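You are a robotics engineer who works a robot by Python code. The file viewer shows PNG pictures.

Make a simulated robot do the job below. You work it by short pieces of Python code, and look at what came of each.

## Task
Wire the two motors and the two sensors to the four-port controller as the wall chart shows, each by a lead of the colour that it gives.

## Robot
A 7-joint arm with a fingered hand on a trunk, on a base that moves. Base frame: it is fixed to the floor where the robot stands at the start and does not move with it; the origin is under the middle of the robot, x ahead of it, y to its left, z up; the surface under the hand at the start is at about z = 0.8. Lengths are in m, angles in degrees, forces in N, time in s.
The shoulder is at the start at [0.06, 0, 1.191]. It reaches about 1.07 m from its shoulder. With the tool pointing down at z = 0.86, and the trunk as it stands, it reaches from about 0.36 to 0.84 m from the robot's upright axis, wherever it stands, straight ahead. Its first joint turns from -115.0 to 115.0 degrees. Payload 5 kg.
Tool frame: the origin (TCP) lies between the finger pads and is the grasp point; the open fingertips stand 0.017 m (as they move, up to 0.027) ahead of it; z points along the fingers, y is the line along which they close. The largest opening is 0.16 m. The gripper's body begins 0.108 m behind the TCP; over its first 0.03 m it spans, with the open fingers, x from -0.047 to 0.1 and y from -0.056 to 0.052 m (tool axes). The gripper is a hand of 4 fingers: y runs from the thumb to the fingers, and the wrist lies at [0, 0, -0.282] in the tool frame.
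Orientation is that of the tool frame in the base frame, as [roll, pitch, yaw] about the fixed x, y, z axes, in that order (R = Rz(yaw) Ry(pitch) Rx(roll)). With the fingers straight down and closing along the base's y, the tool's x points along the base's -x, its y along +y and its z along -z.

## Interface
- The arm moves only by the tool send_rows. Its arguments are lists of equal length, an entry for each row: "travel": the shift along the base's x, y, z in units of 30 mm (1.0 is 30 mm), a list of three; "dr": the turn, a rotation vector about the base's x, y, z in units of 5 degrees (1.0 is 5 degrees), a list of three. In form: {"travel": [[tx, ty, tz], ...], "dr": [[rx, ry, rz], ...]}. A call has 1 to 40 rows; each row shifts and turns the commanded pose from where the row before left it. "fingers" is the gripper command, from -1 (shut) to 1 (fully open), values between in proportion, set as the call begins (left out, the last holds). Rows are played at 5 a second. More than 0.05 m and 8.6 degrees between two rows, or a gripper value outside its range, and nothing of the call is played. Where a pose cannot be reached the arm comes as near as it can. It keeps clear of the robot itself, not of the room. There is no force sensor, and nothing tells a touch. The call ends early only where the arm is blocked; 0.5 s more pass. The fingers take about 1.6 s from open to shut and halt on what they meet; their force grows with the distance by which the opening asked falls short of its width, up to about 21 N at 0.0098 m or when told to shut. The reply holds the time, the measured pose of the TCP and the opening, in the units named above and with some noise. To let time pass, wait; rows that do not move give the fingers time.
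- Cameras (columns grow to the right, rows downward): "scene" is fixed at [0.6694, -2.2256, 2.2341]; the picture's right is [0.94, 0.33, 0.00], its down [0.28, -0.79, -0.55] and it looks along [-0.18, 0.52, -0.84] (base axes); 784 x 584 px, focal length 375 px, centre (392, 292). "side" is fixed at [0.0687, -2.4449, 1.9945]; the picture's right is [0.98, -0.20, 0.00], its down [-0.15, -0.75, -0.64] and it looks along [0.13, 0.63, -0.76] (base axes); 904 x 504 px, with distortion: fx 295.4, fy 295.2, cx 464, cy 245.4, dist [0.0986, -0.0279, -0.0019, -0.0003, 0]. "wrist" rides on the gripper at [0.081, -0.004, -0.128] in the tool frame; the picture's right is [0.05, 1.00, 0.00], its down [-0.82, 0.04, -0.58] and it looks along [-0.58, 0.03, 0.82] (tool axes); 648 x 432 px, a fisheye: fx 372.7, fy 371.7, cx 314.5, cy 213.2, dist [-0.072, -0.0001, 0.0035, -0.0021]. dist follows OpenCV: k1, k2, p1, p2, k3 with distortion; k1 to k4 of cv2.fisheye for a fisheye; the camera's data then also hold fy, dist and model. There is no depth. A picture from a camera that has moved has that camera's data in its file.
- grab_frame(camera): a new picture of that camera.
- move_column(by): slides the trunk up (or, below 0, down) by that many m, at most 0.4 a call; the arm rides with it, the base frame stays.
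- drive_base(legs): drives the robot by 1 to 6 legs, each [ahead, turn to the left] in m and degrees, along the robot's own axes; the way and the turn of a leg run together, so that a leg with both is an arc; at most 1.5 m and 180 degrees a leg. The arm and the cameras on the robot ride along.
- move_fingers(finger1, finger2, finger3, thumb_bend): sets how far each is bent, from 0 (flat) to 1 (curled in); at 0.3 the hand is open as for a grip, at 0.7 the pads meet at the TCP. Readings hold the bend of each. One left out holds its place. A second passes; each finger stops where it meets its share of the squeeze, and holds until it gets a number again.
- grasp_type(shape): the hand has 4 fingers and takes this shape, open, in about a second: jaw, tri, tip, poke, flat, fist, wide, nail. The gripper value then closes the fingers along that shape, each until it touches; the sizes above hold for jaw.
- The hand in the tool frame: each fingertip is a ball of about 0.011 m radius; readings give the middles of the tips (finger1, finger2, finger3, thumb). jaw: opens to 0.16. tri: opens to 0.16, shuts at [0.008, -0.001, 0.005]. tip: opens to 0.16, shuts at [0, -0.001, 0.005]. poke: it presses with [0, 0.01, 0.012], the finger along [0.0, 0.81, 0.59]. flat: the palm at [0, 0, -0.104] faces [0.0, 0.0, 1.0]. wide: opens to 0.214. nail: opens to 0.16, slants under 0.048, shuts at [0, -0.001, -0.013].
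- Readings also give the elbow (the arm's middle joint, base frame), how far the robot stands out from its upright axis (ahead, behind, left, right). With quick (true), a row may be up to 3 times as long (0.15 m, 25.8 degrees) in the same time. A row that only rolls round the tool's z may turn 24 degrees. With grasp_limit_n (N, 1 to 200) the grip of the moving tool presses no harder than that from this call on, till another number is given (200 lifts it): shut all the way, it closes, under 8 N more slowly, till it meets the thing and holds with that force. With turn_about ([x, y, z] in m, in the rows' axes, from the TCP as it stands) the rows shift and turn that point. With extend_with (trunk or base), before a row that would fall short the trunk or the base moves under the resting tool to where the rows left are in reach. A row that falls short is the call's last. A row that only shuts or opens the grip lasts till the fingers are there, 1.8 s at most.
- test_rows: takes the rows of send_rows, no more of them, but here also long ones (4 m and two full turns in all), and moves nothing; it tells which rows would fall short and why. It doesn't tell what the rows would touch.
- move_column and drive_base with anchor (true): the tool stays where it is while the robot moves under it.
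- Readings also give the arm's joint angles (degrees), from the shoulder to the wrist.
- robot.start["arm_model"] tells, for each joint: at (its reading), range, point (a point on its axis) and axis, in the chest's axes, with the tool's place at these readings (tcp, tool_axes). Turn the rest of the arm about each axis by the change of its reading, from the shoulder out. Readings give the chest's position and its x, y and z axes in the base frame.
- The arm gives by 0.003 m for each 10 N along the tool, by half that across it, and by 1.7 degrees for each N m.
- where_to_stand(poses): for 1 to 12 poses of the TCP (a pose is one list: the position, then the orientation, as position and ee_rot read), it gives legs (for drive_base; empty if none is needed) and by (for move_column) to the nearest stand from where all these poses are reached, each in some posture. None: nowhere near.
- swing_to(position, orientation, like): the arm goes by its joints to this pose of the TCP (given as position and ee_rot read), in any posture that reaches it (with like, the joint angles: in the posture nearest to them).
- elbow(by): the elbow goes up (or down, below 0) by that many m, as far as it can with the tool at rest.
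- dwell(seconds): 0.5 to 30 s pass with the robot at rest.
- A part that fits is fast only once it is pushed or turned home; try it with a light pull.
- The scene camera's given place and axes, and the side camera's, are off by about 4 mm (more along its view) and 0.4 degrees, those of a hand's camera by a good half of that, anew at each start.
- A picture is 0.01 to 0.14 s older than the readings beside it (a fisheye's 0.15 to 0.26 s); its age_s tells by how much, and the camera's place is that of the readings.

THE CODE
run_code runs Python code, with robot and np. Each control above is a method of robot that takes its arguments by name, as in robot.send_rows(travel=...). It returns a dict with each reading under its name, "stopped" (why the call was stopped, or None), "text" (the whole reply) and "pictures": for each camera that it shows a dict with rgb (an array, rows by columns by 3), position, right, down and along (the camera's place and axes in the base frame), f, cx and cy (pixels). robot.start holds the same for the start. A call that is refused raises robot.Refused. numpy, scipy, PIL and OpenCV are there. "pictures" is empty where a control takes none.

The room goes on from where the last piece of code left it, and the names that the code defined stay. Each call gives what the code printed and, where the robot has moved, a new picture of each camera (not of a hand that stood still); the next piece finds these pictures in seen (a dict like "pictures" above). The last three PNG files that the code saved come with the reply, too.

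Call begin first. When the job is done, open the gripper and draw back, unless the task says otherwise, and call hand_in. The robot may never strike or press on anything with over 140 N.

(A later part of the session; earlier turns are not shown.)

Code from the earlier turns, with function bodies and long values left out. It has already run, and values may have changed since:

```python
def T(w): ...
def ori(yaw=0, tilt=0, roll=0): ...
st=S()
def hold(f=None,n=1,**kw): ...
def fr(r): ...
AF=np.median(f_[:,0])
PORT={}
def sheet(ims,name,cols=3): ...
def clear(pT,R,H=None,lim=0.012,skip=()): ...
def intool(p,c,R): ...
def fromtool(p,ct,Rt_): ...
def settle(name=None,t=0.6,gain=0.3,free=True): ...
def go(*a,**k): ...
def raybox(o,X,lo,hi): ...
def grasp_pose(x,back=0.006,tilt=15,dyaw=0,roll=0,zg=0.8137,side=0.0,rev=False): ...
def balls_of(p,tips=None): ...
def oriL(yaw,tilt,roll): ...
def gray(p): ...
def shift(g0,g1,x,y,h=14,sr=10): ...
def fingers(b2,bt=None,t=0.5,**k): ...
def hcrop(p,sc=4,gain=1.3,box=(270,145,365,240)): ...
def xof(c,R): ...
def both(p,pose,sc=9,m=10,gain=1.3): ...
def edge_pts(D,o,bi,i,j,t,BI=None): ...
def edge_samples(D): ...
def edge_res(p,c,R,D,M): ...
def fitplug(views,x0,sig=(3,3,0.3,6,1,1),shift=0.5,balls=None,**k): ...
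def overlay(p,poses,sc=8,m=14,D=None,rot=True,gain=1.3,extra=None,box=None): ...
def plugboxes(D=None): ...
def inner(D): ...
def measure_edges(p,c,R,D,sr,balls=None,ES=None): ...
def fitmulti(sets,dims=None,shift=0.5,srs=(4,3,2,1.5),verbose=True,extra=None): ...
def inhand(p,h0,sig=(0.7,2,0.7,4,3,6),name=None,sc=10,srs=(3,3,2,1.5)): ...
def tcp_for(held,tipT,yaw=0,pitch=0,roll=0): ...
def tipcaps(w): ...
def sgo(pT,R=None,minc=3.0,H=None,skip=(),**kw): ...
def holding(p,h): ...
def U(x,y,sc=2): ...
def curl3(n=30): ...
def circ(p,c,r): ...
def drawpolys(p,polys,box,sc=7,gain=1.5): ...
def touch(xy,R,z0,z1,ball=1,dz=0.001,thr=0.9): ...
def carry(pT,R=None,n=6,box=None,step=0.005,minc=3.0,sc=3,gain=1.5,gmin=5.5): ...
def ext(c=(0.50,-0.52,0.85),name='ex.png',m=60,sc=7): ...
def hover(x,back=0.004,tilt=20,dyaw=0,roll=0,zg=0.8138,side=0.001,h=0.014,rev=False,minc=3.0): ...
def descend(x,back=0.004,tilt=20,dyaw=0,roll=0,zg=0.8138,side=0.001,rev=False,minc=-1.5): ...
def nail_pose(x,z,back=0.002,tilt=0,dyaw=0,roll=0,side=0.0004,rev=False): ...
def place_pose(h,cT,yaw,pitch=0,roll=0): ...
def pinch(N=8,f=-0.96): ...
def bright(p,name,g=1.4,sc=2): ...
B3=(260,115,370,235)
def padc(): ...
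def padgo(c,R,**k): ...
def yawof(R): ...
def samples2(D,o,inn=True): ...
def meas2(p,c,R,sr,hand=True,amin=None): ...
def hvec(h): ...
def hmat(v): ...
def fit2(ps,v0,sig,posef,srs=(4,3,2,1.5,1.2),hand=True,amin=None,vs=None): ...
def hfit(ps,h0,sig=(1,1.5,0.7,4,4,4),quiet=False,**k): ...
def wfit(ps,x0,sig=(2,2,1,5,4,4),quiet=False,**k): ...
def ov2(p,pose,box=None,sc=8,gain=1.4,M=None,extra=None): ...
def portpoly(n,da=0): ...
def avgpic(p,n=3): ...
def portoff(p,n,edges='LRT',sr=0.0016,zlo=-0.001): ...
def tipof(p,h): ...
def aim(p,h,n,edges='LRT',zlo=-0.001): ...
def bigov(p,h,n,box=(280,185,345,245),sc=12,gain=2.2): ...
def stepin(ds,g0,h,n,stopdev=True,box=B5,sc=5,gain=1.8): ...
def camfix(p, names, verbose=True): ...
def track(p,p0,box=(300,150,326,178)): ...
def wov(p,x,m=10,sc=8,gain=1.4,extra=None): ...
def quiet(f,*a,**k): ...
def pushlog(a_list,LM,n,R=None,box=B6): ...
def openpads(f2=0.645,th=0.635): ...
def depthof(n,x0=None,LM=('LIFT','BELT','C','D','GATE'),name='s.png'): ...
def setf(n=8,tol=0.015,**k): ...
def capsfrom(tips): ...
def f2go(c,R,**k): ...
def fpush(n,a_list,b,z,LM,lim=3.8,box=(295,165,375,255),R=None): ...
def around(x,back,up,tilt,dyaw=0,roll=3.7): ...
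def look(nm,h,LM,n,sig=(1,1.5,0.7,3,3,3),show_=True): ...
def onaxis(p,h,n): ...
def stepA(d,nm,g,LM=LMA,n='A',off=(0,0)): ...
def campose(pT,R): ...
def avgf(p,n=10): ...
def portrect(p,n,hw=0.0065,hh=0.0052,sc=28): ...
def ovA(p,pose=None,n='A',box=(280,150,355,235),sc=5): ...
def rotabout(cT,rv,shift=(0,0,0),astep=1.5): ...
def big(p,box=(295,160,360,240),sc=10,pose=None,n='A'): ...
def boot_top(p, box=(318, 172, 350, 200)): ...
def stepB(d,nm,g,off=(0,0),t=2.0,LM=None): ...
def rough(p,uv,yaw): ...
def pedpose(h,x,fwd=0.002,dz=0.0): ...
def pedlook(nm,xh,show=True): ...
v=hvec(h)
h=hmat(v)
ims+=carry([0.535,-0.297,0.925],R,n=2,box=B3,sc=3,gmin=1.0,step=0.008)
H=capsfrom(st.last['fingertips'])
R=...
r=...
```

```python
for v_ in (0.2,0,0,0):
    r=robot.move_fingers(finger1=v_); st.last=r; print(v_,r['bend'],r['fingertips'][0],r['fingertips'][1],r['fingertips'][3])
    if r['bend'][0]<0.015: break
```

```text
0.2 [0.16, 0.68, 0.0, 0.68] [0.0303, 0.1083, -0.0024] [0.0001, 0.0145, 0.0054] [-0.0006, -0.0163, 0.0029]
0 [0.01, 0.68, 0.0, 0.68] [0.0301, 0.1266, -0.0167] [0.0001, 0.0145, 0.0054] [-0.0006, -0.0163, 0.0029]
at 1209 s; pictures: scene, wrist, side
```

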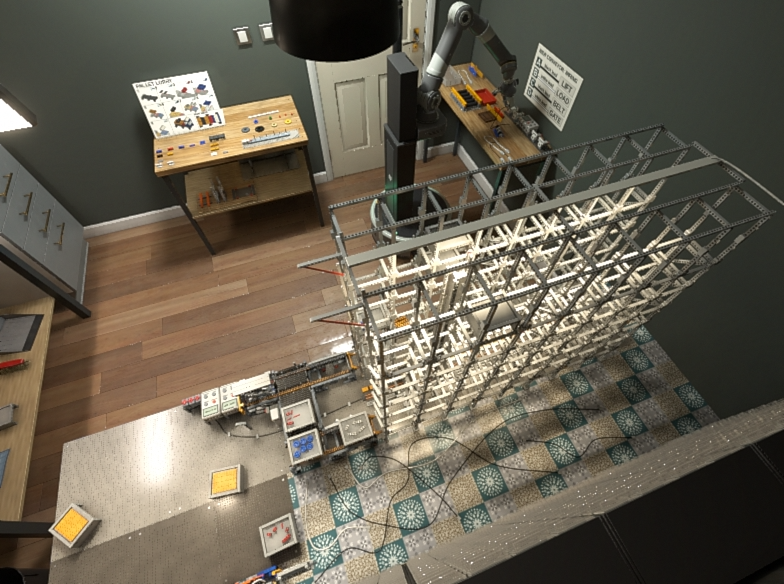

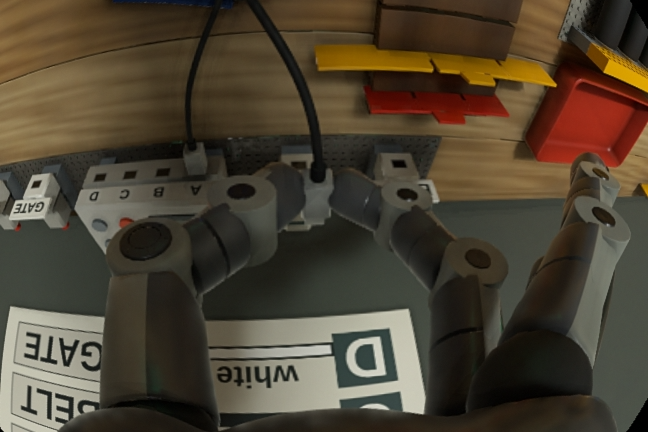

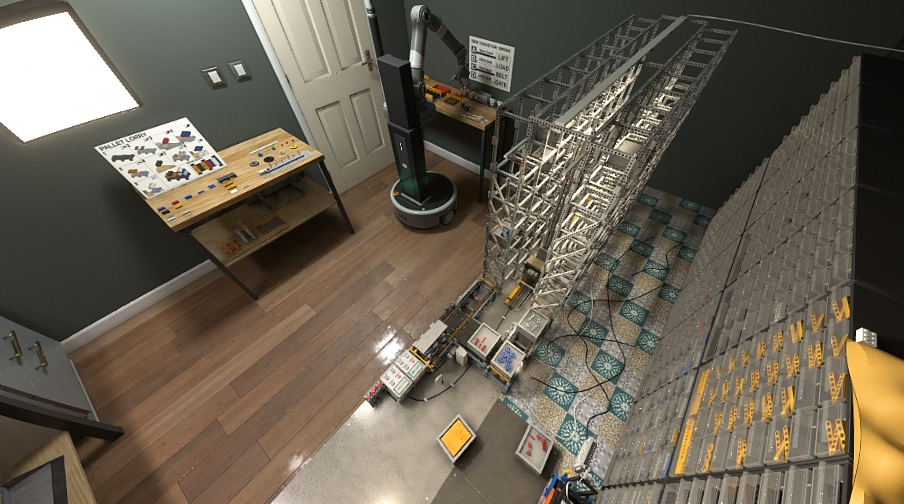

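```python
def flat1():
    for k in range(3):
        b=st.last['bend']; a={n:0.2 for n,i in (('finger1',0),('finger3',2)) if 0.02<b[i]<0.5}
        if not a: break
        robot.move_fingers(**a); st.last=robot.move_fingers(**{n:0 for n in a})
    fr(st.last)
def gained(p,box=(280,150,355,235)):
    x0,y0,x1,y1=box; g=float(np.clip(190/np.percentile(p['rgb'][y0:y1,x0:x1],97),1,3)); q=dict(p); q['rgb']=np.clip(p['rgb']*g,0,255).astype(np.uint8); return q
def aimlook(nm,h,n,LM,sig=(0.3,1.0,0.3,2,3,0.7),t=0.7):
    p=avgpic(quiet(settle,nm,gain=0,t=t),3); camfix(p,LM,False); q=gained(p)
    hh=hfit([q],h,sig=sig,amin=AF-0.001,quiet=True,srs=(3,2,1.5,1.2)); x=xof(*fromtool(p,*hh)); tip=(tipof(p,hh)-PORT[n])*1000
    print(nm,'true-cmd',np.round(T(p['tcp']-st.p)*1000,2),'h',np.round(hvec(hh),1),'tip',np.round(tip,2),'ypr',np.round(x[3:],1),'port',portoff(q,n,'LRT',zlo=0.001))
    aimlook.im=ov2(q,fromtool(p,*hh),box=(280,160,355,250),sc=7,gain=1.0,extra=[portpoly(n)]); return p,hh,tip
H=capsfrom(st.last['fingertips'])
for d in (-0.012,-0.004,0.004,0.009):
    g,R=tcp_for(h,PORT['LIFT']+[d,0,0.0]); print(d,clear(g,R,H,lim=0.01))
g,R=tcp_for(h,PORT['LIFT']+[-0.010,0,0.0])
ims=carry(g+[-0.004,0,0.035],R,n=2,box=B3,gmin=1.0,step=0.008); ims+=carry(g,R,n=2,box=B3,gmin=1.0,minc=2)
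LML=('BELT','B','C','D','GATE')
p,h1,tip=aimlook('l0',h,'LIFT',LML); sheet([aimlook.im],'a.png',1)
```

```text
-0.012 {'f1/yeltab': 7.0}
-0.004 {'f3/BELTlab': 9.0}
0.004 {'f3/BELTlab': 6.0, 'f2/LIFT': 9.4, 'th/LIFT': 8.2, 'f1/redtab': 7.6}
0.009 {'f3/BELTlab': 5.7, 'f2/LIFT': 4.4, 'th/LIFT': 3.3, 'f2/LIFTlab': 8.0, 'th/LIFTlab': 6.8, 'th/LIFTbody': 8.6, 'f1/redtab': 7.3}
gaps [np.float64(6.8), np.float64(6.8)] [0.0001 0.0145 0.0054] [-0.0006 -0.0163  0.0029]
clear {'f1/yeltab': 7.5}
gaps [np.float64(6.8), np.float64(6.8)] [0.0001 0.0145 0.0054] [-0.0006 -0.0163  0.0029]
l0 true-cmd [-0.72  0.05 -1.41] h [ -4.5   0.8   8.4 -17.9  -0.2  -5.3] tip [-10.8    0.24  -1.48] ypr [ 0.2 -0.1  0.4] port {'L': (0.16, 143), 'R': (-0.02, 153), 'T': (0.06, 112)}
at 1215 s; pictures: scene, wrist, side, a.png
```

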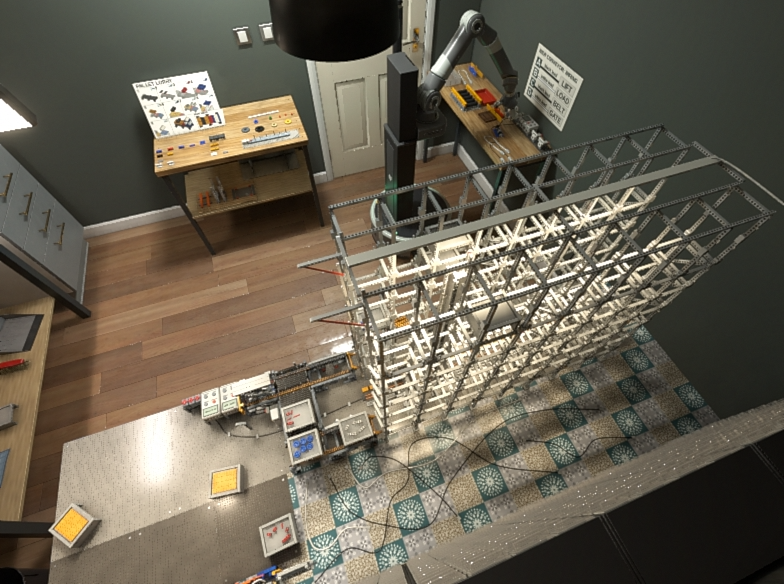

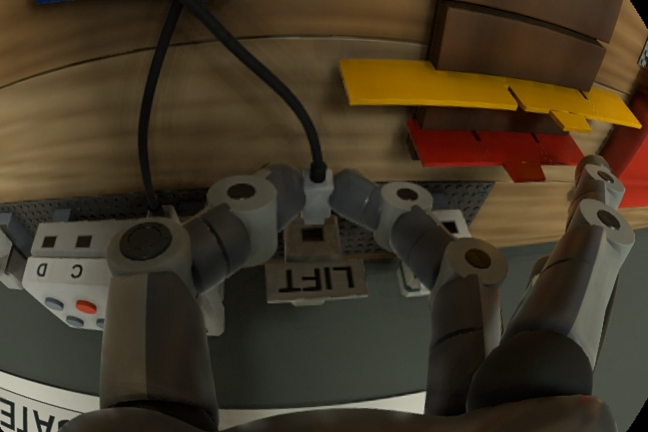

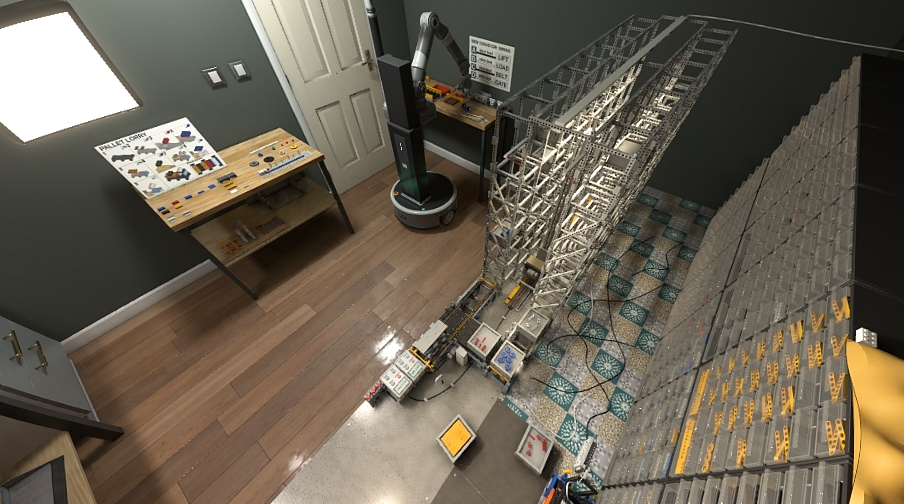

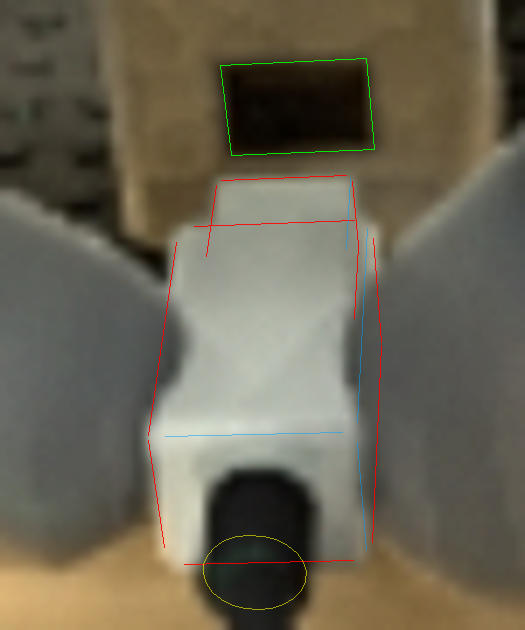

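```python
h=h1; LML=('BELT','LIFT','C','D')
go(T(st.p)+(np.array([-4,0.05,0])-tip)/1000,step=0.002)
p,h1,tip=aimlook('l1',h,'LIFT',('BELT','C','D')); ims=[aimlook.im]
go(T(st.p)+(np.array([-1.0,0.05,0])-tip)/1000,step=0.001)
p,h1,tip=aimlook('l2',h,'LIFT',('BELT','C','D')); ims.append(aimlook.im)
sheet(ims,'a.png',2)
```

```text
l1 true-cmd [-0.14  0.64 -1.45] h [ -4.5   0.8   8.3 -18.   -0.1  -5.4] tip [-3.45  0.63 -0.03] ypr [ 0.2 -0.2  0.4] port {'L': (-0.01, 73), 'R': (-0.12, 97), 'T': (0.2, 70)}
l2 true-cmd [-0.91  0.72 -1.07] h [ -4.5   0.8   8.4 -18.   -0.2  -5.3] tip [-1.75  0.14  0.38] ypr [ 0.2 -0.2  0.5] port {'L': (1.08, 36), 'R': (-0.41, 115), 'T': (0.16, 85)}
at 1218 s; pictures: scene, wrist, side, a.png
```

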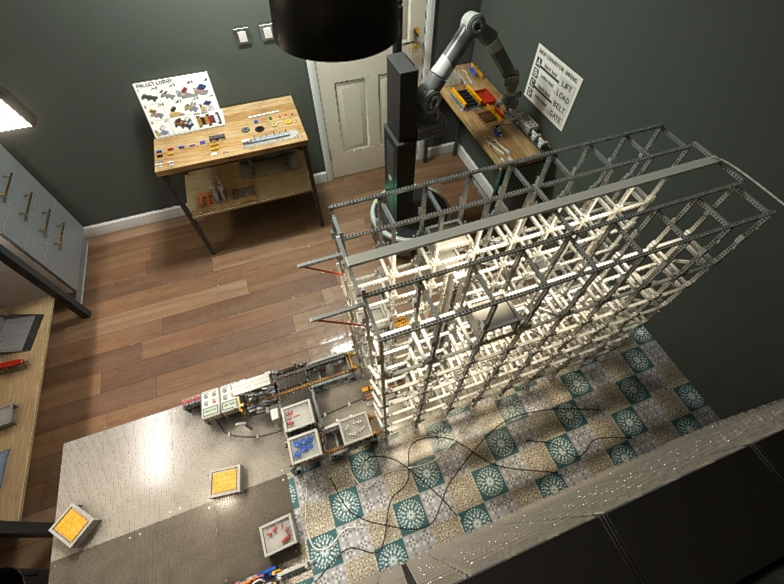

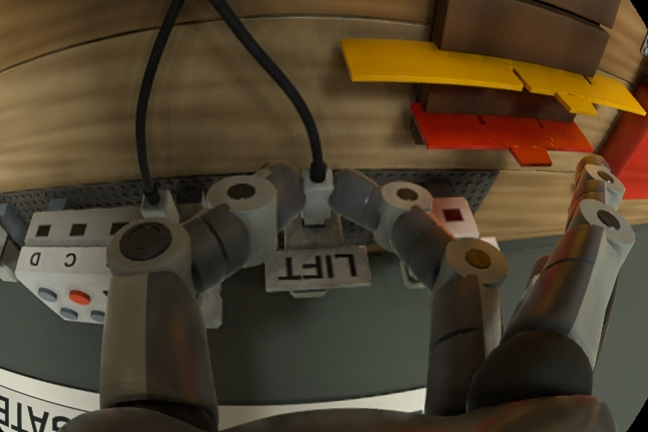

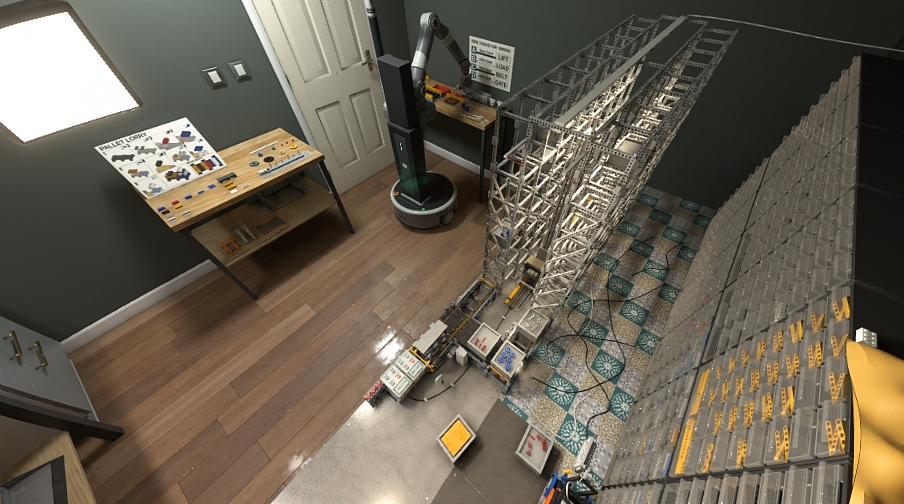

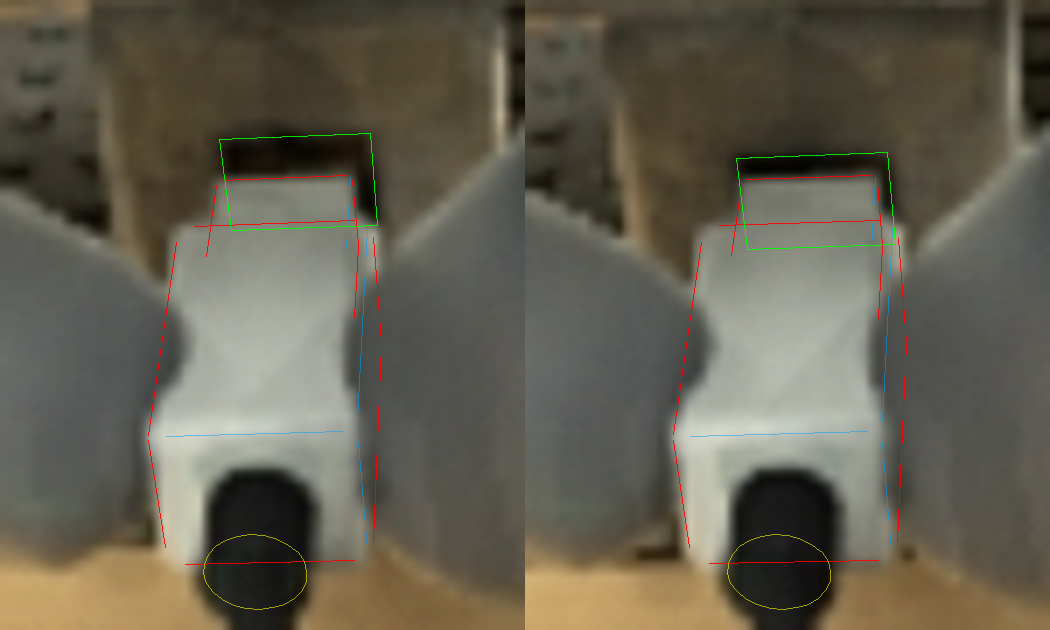

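```python
def pushin(ds,g0,h,n,LM,off=(0,0),t=0.8,maxd=(1.5,5.0),nm='i'):
    ims=[]; v0=hvec(h); hh=h; pushin.ok=True
    for d in ds:
        go(g0+[d/1000,off[0]/1000,off[1]/1000],step=0.001)
        p,hh,tip=aimlook('%s%g'%(nm,d),hh,n,LM,sig=(0.8,1.0,0.25,2.5,3,0.7),t=t); ims.append(aimlook.im.resize((375,450))); dv=hvec(hh)-v0
        if np.abs(dv[:3]).max()>maxd[0] or np.abs(dv[3:5]).max()>maxd[1]: pushin.ok=False; print('grip shifted',np.round(dv,1)); break
    pushin.h=hh; pushin.p=p; pushin.tip=tip; return ims
gL=T(st.p)+(np.array([0,-0.15,0.15])-tip)/1000   # commanded TCP at which the tip is at the face
LML=('BELT','C','D')
ims=pushin((0.5,1.7,2.9,4.1,5.2),gL,h,'LIFT',LML); sheet(ims,'a.png',5)
```

```text
i0.5 true-cmd [-1.04  0.6  -1.27] h [ -4.7   0.9   8.4 -17.4   0.5  -5.5] tip [0.51 0.09 0.23] ypr [0.9 0.5 0.3] port {'L': (0.95, 30), 'R': (-1.02, 39), 'T': (0.41, 67)}
i1.7 true-cmd [-1.07  0.53 -0.96] h [ -4.5   1.    8.4 -18.1   0.8  -5.4] tip [1.49 0.19 0.25] ypr [ 1.2 -0.3  0.3] port {'L': (1.07, 34), 'R': (-0.83, 34), 'T': (0.9, 33)}
i2.9 true-cmd [-1.53  0.47 -0.81] h [ -4.4   1.    8.4 -18.6   0.7  -5.4] tip [2.11 0.11 0.21] ypr [ 1.1 -0.7  0.4] port {'L': (0.78, 37), 'R': (-1.09, 24), 'T': (1.4, 30)}
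i4.1 true-cmd [-1.63  0.37 -0.72] h [ -4.3   1.1   8.4 -18.7   1.   -5.3] tip [3.14 0.24 0.21] ypr [ 1.6 -0.9  0.5] port {'L': (0.65, 43), 'R': (nan, -7), 'T': (1.26, 38)}
i5.2 true-cmd [-2.08  0.23 -0.79] h [ -4.8   1.1   8.3 -16.1   1.3  -5.4] tip [4.2  0.16 1.24] ypr [1.6 1.7 0.3] port {'L': (0.49, 31), 'R': (-0.1, 8), 'T': (1.32, 17)}
at 1226 s; pictures: scene, wrist, side, a.png
```

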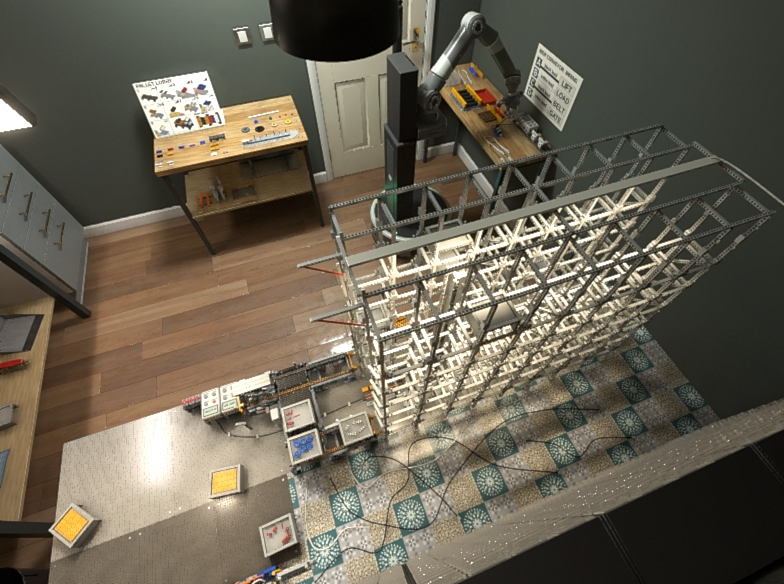

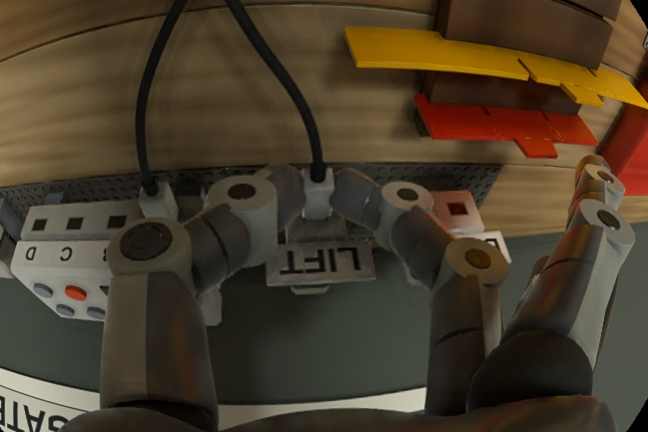

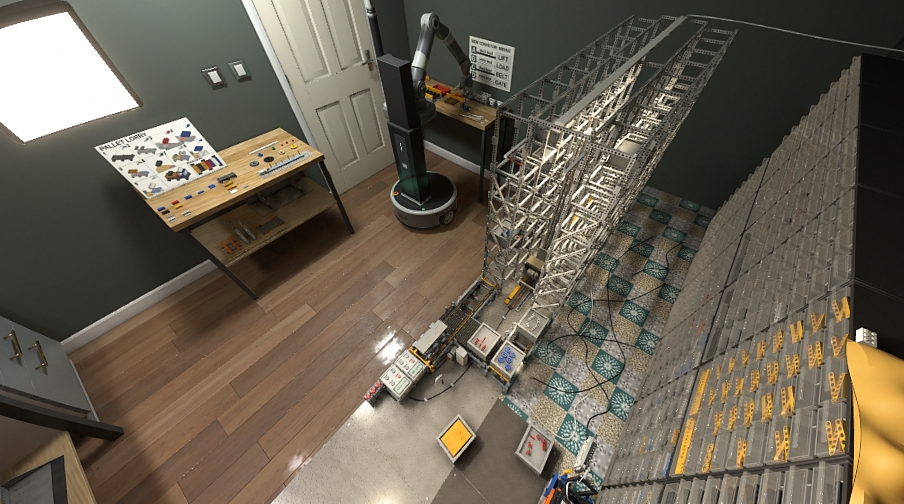

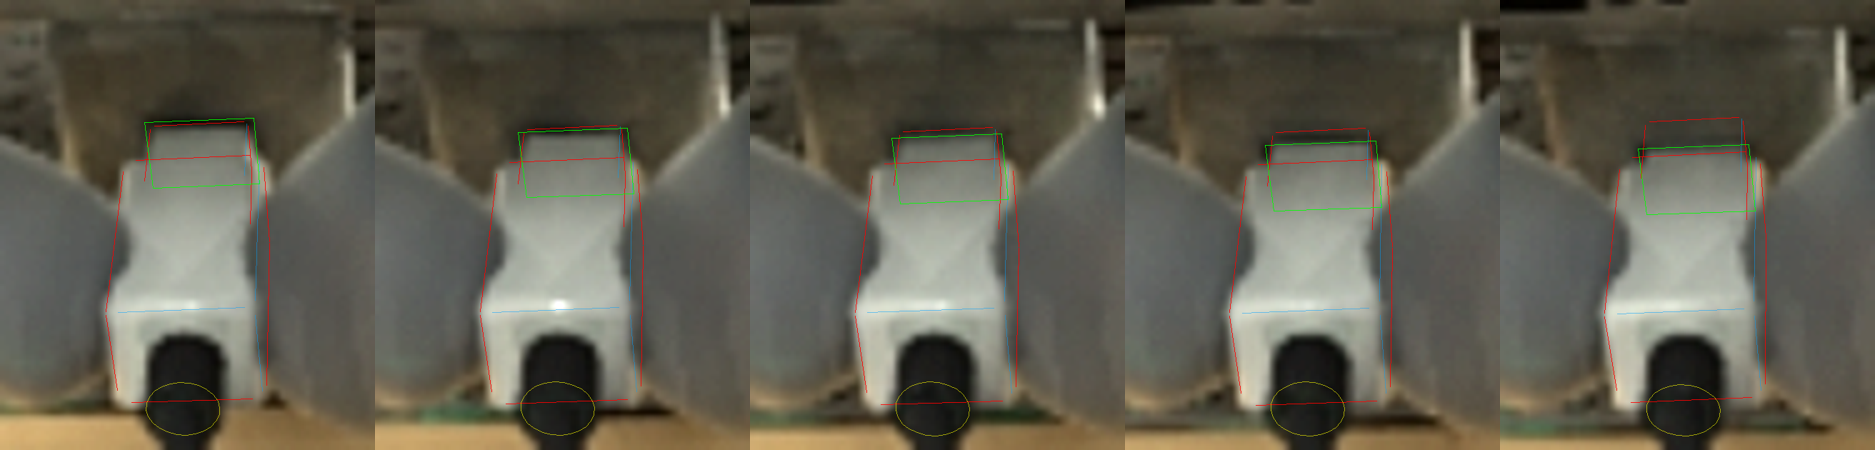

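```python
ims=pushin((6.3,7.4,8.5,9.5,10.5),gL,h,'LIFT',LML,t=1.5,maxd=(2.0,6)); sheet(ims,'a.png',5)
```

```text
i6.3 true-cmd [-2.89  0.09 -0.71] h [ -4.8   1.2   8.3 -15.9   1.1  -5.4] tip [ 4.54 -0.01  1.35] ypr [1.4 1.9 0.3] port {'L': (0.57, 53), 'R': (-0.2, 4), 'T': (1.46, 14)}
i7.4 true-cmd [-3.25  0.35 -0.54] h [ -4.9   1.1   8.3 -15.    1.2  -5.4] tip [5.29 0.19 1.84] ypr [1.3 2.7 0.3] port {'L': (0.8, 45), 'R': (-0.01, 102), 'T': (1.54, 38)}
i8.5 true-cmd [-1.89 -1.26 -2.02] h [ -4.8   1.1   8.3 -14.5   1.   -5.3] tip [ 7.66 -1.5   0.52] ypr [1.2 3.3 0.4] port {'L': (-1.24, 67), 'R': (-1.6, 63), 'T': (1.6, 33)}
i9.5 true-cmd [-4.3   0.5  -1.98] h [ -4.7   1.1   8.2 -14.4   1.2  -5.3] tip [6.15 0.34 0.54] ypr [1.4 3.3 0.4] port {'L': (0.7, 43), 'R': (0.08, 25), 'T': (0.83, 50)}
i10.5 true-cmd [-5.41  0.07 -1.16] h [ -4.2   1.1   8.2 -17.1   1.1  -5.2] tip [5.61 0.01 0.3 ] ypr [1.6 0.5 0.5] port {'L': (0.35, 24), 'R': (-0.17, 65), 'T': (0.9, 32)}
at 1235 s; pictures: scene, wrist, side, a.png
```

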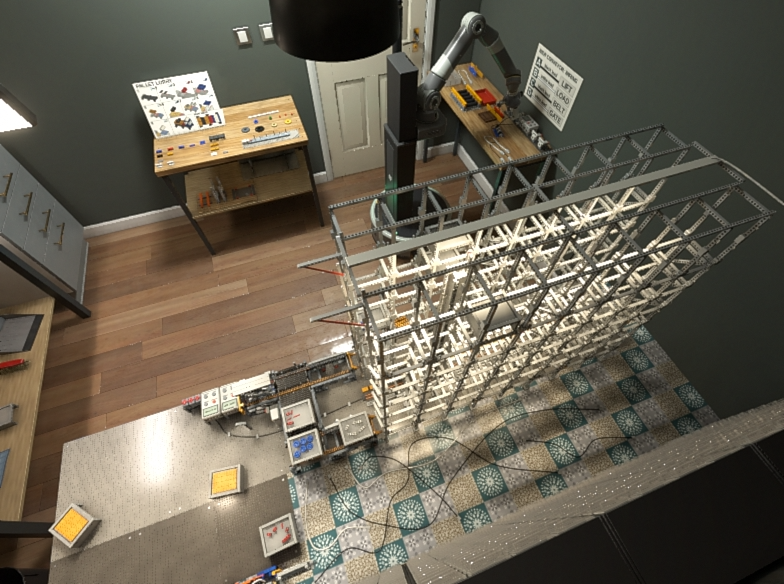

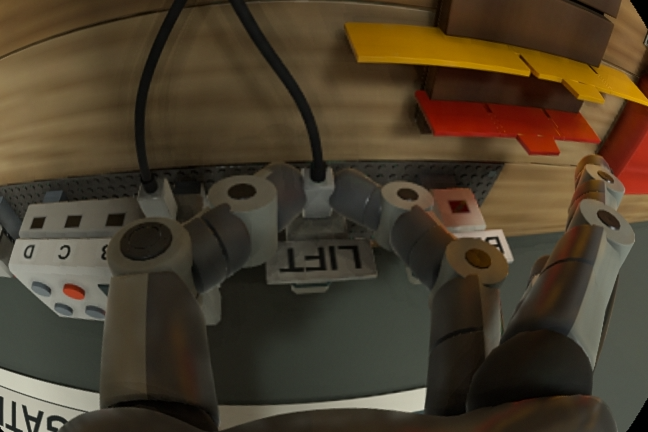

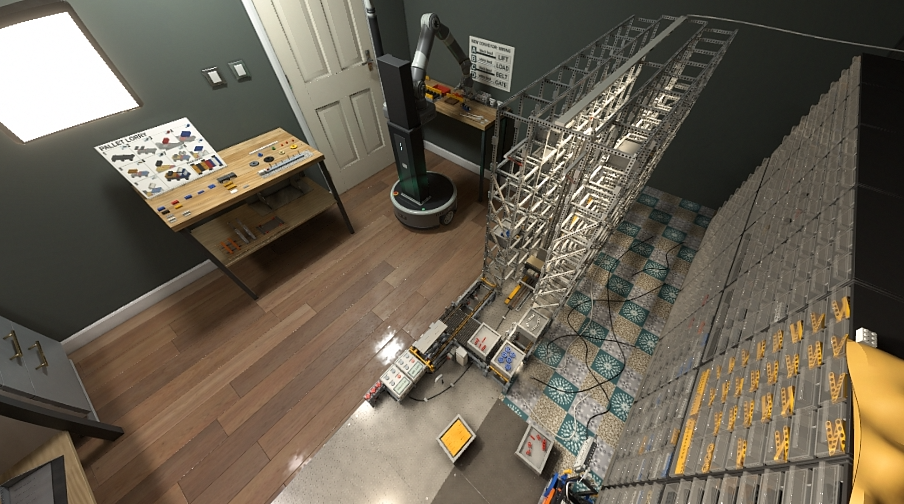

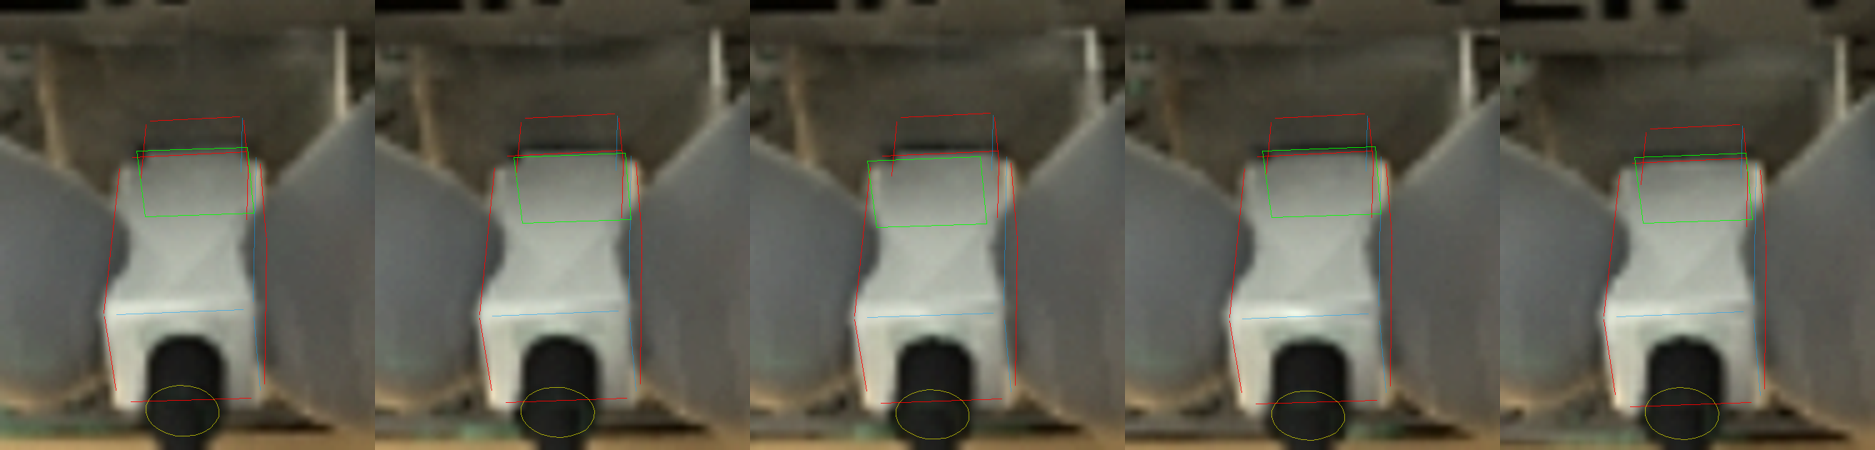

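```python
ims=[]
for k in range(2):
    p,hh,tip=aimlook('w%d'%k,h,'LIFT',LML,sig=(0.8,1.0,0.25,1,3,0.7),t=4); print(np.round(p['dev'],1),np.round(p['drot'],1),p['tips'][1],p['tips'][3]); ims.append(aimlook.im)
sheet(ims,'a.png',2)
```

```text
w0 true-cmd [-5.34  0.07 -1.18] h [ -4.2   1.1   8.3 -17.8   1.2  -5.3] tip [ 5.64  0.08 -0.06] ypr [ 1.8 -0.2  0.5] port {'L': (0.33, 22), 'R': (-0.21, 55), 'T': (0.9, 33)}
[-4.6  0.5 -1.1] [ 0.2  0.3 -0. ] [0.0001 0.0145 0.0054] [ 0.0003 -0.0149  0.0043]
w1 true-cmd [-5.27  0.06 -1.18] h [ -4.2   1.2   8.3 -17.8   1.3  -5.3] tip [ 5.72  0.11 -0.06] ypr [ 1.8 -0.2  0.4] port {'L': (0.35, 41), 'R': (-0.26, 67), 'T': (0.84, 39)}
[-4.5  0.5 -1.1] [ 0.2  0.3 -0. ] [0.0001 0.0145 0.0054] [ 0.0003 -0.0149  0.0043]
at 1243 s; pictures: scene, wrist, side, a.png
```

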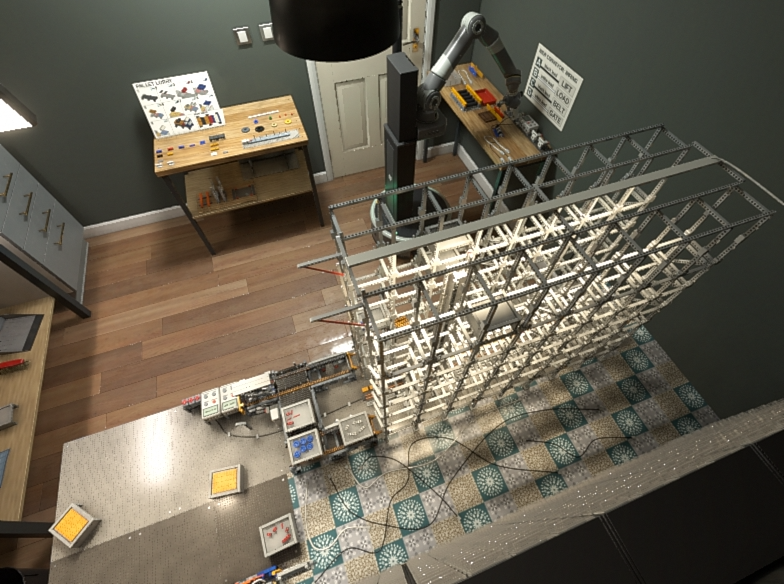

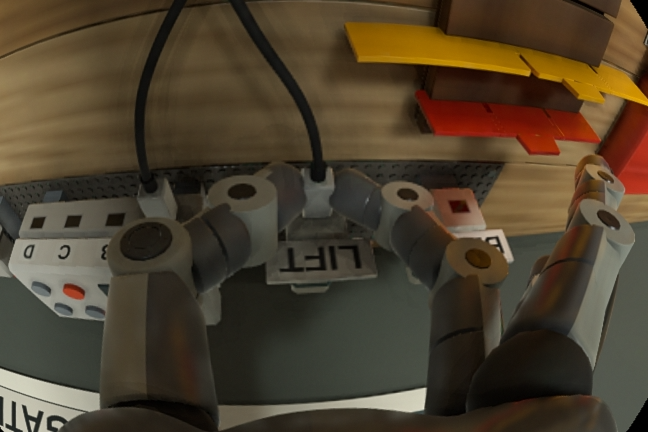

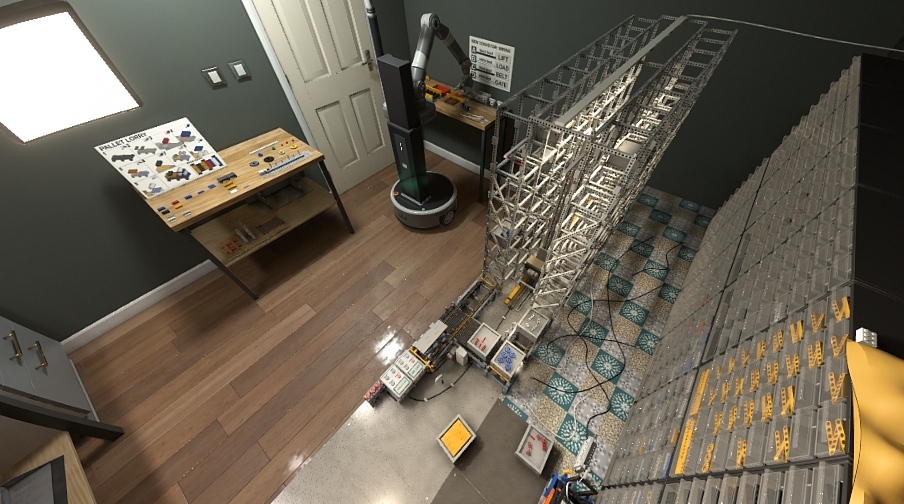

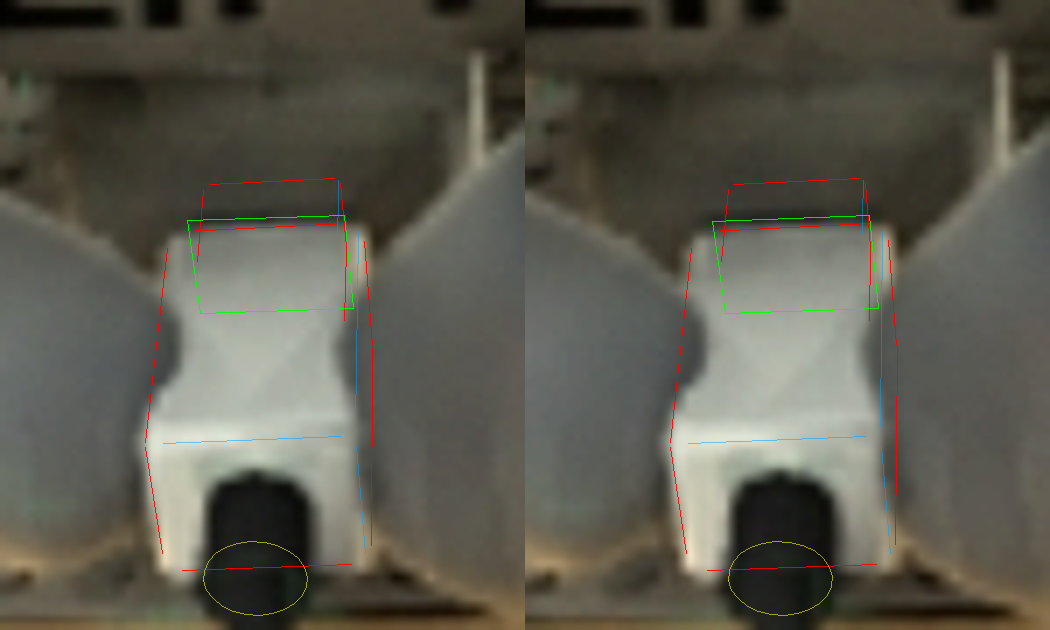

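```python
fr(st.last)
def quick(nm,h,n,LM,t=0.6):
    p=avgpic(quiet(settle,nm,gain=0,t=t),1); camfix(p,LM,False); tip=(tipof(p,h)-PORT[n])*1000
    print(nm,'true-cmd',np.round(T(p['tcp']-st.p)*1000,1),'dev',np.round(p['dev'],1),'tip',np.round(tip,1),p['tips'][1][1:],p['tips'][3][1:],'boot',boot_top(p,(302,172,334,200))); return p
h=hh; ims=[]
for ob,oz in ((1.0,0),(1.8,0),(0.8,1.2),(0.8,-1.2),(-0.5,0),(0.8,0)):
    go(gL+[0.0102,ob/1000,oz/1000],step=0.0006); p=quick('q%g_%g'%(ob,oz),h,'LIFT',LML); ims.append(ov2(gained(p),fromtool(p,*h),box=(280,160,355,250),sc=4,gain=1.0,extra=[portpoly('LIFT')]))
sheet(ims,'a.png',6)
```

```text
w 0.1312 bend [0.0, 0.68, 0.0, 0.68] tips [[0.03, 0.1255, -0.0172], [0.0001, 0.0145, 0.0054], [-0.03, 0.1262, -0.0159], [0.0003, -0.0149, 0.0043]] None
q1_0 true-cmd [-4.9 -0.4 -1.4] dev [-4.2 -0.8 -1. ] tip [ 5.8  0.6 -0.3] [0.0145 0.0054] [-0.0149  0.0043] boot 181.6
q1.8_0 true-cmd [-4.9 -1.2 -1.4] dev [-4.2 -1.6 -1. ] tip [ 5.8  0.6 -0.3] [0.0145 0.0054] [-0.0149  0.0043] boot 181.38
q0.8_1.2 true-cmd [-4.5 -0.6 -1.7] dev [-4.2 -0.8 -1.7] tip [6.2 0.3 0.6] [0.0145 0.0054] [-0.0149  0.0043] boot 182.39
q0.8_-1.2 true-cmd [-3.3 -0.1 -0.4] dev [-2.8 -0.3 -0.6] tip [ 7.4  0.7 -0.4] [0.0145 0.0054] [-0.0149  0.0043] boot 181.57
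q-0.5_0 true-cmd [-3.5  0.5 -0.8] dev [-3.6  0.9 -1.2] tip [7.2 0.1 0.3] [0.0145 0.0054] [-0.0149  0.0043] boot 181.66
q0.8_0 true-cmd [-3.3 -0.2 -1.1] dev [-3.7 -0.  -1.4] tip [7.4 0.6 0.1] [0.0145 0.0054] [-0.0149  0.0043] boot 182.25
at 1251 s; pictures: scene, wrist, side, a.png
```

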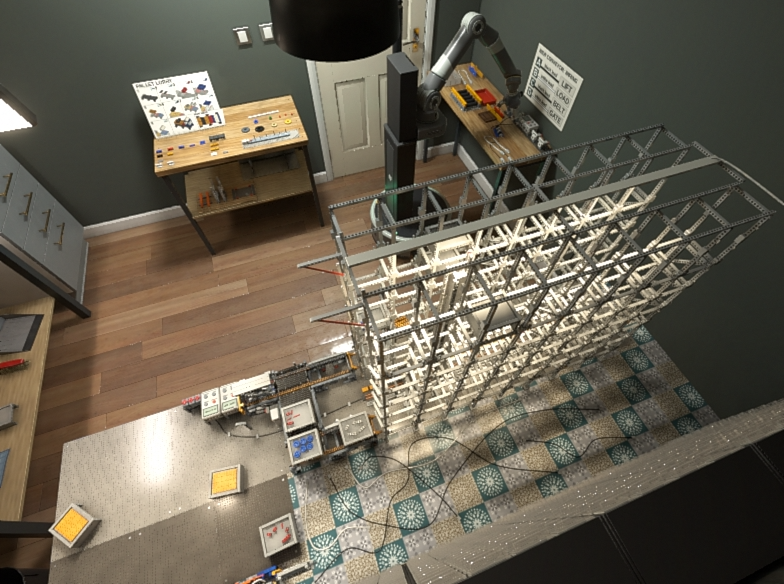

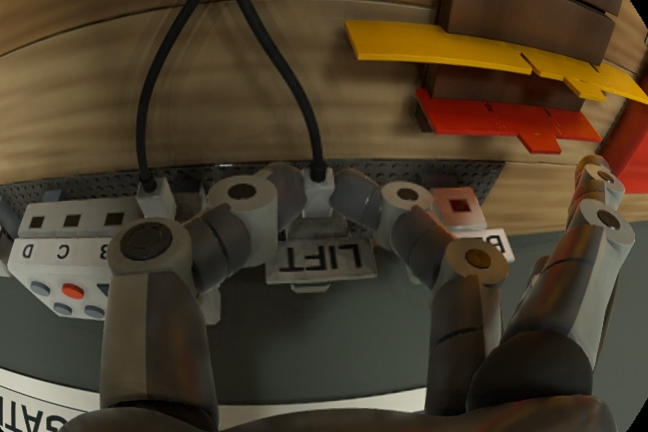

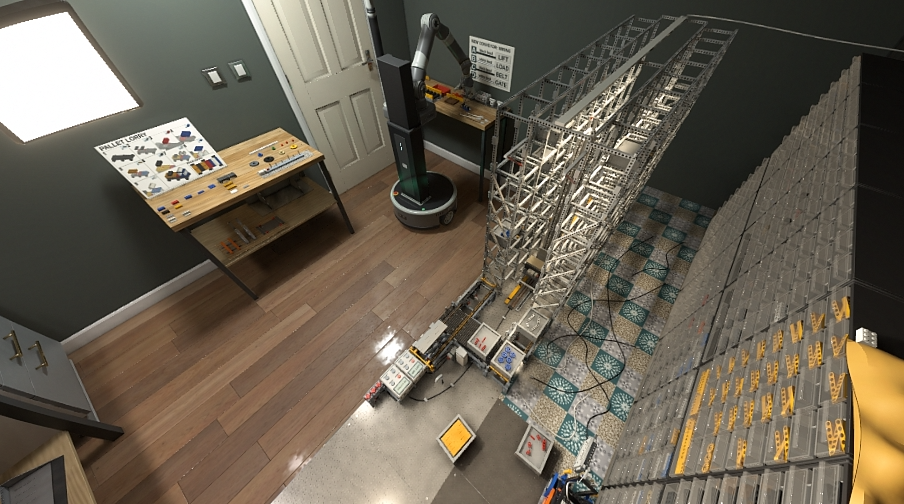

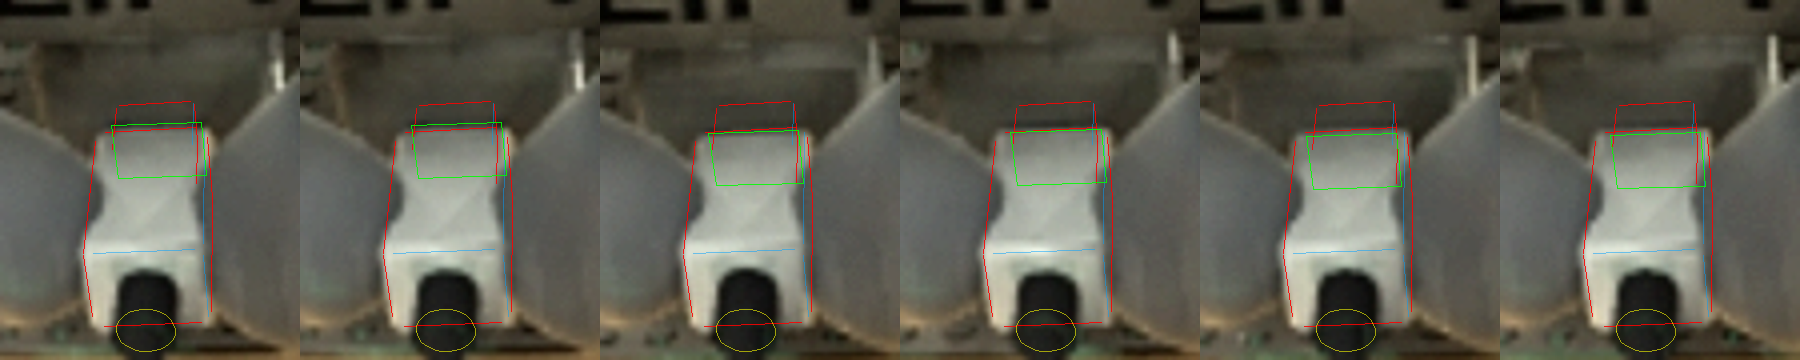

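```python
def wiggle(g0,d,ob,oz,az=1.2,ab=0.5,cycles=1):
    for k in range(cycles):
        for b_,z_ in ((ab,az),(-ab,-az),(0,0)):
            go(g0+np.array([d,ob+b_,oz+z_])/1000,step=0.0007)
ims=[]
for d in (11.2,12.2,13.0):
    wiggle(gL,d,0.4,-0.1); p=quick('r%g'%d,h,'LIFT',LML,t=1.0); ims.append(ov2(gained(p),fromtool(p,*h),box=(280,160,355,250),sc=5,gain=1.0,extra=[portpoly('LIFT')]))
    print(clear(T(p['tcp']),p['Rt'],capsfrom(p['tips']),lim=0.006))
sheet(ims,'a.png',6)
```

```text
r11.2 true-cmd [-3.1  0.1 -0.7] dev [-2.7 -0.1 -1. ] tip [8.6 0.6 0.4] [0.0145 0.0054] [-0.0149  0.0043] boot 181.45
{'f3/BELTlab': 5.8, 'f2/LIFT': 4.3, 'th/LIFT': 2.6}
r12.2 true-cmd [-1.5 -0.2 -0.6] dev [-3.  -0.3 -1.3] tip [11.2  0.3  0.4] [0.0145 0.0054] [-0.0149  0.0043] boot 181.22
{'f3/BELTlab': 5.7, 'f2/LIFT': 1.7, 'th/LIFT': 0.1, 'f2/LIFTlab': 5.2, 'th/LIFTlab': 4.1, 'th/LIFTbody': 5.5}
r13 true-cmd [-3.2  0.4 -1. ] dev [-3.   0.6 -1.7] tip [10.3  0.8  0. ] [0.0145 0.0054] [-0.0149  0.0043] boot 181.28
{'f3/BELTlab': 5.7, 'f2/LIFT': 2.6, 'th/LIFT': 0.9, 'th/LIFTlab': 5.0}
at 1262 s; pictures: scene, wrist, side
```

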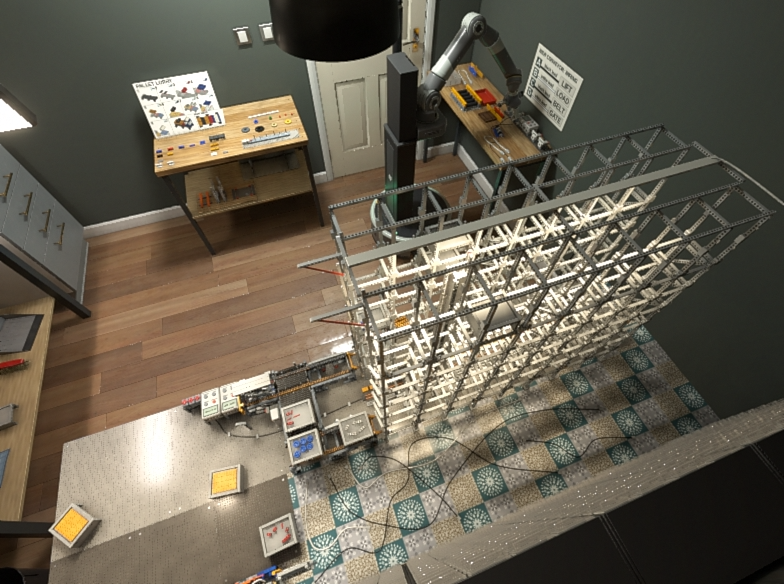

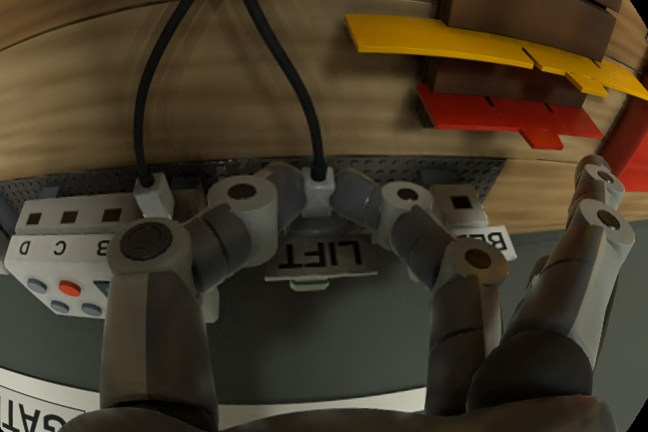

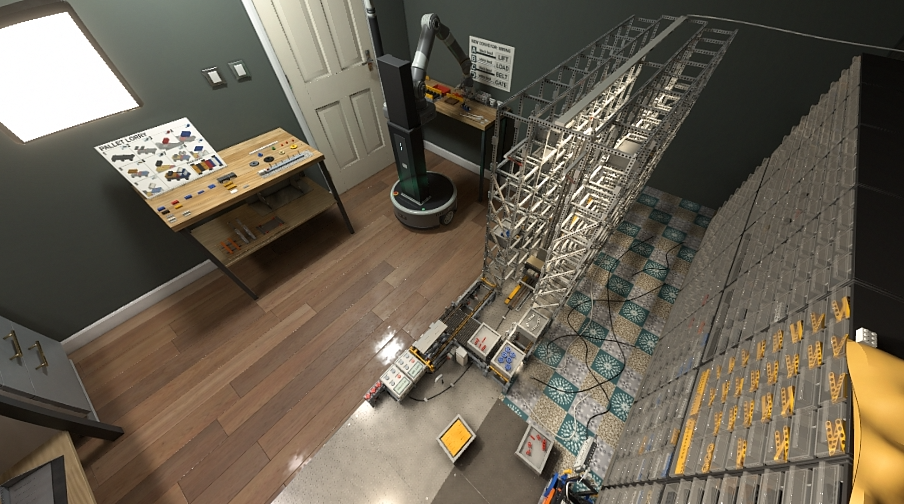

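```python
ims=[]
for d in (13.8,14.6):
    wiggle(gL,d,0.3,0.1,az=0.9); p=quick('r%g'%d,h,'LIFT',LML,t=1.0); ims.append(ov2(gained(p),fromtool(p,*h),box=(280,160,355,250),sc=6,gain=1.0,extra=[portpoly('LIFT')]))
    print(clear(T(p['tcp']),p['Rt'],capsfrom(p['tips']),lim=0.006))
    if p['dev'][0]<-4.3: break
sheet(ims,'c.png',3)
```

```text
r13.8 true-cmd [-4.4  0.3 -1.6] dev [-3.6  0.7 -1.9] tip [ 9.9  0.6 -0.3] [0.0151 0.0057] [-0.0149  0.0043] boot 180.79
{'f3/BELTlab': 5.3, 'f2/LIFT': 2.9, 'th/LIFT': 1.3, 'th/LIFTlab': 5.5}
r14.6 true-cmd [-5.   0.  -1.7] dev [-4.3  0.5 -1.9] tip [10.   0.4 -0.5] [0.0151 0.0057] [-0.0149  0.0043] boot 180.74
{'f3/BELTlab': 5.0, 'f2/LIFT': 2.8, 'th/LIFT': 1.2, 'th/LIFTlab': 5.4}
at 1268 s; pictures: scene, wrist, side, c.png
```

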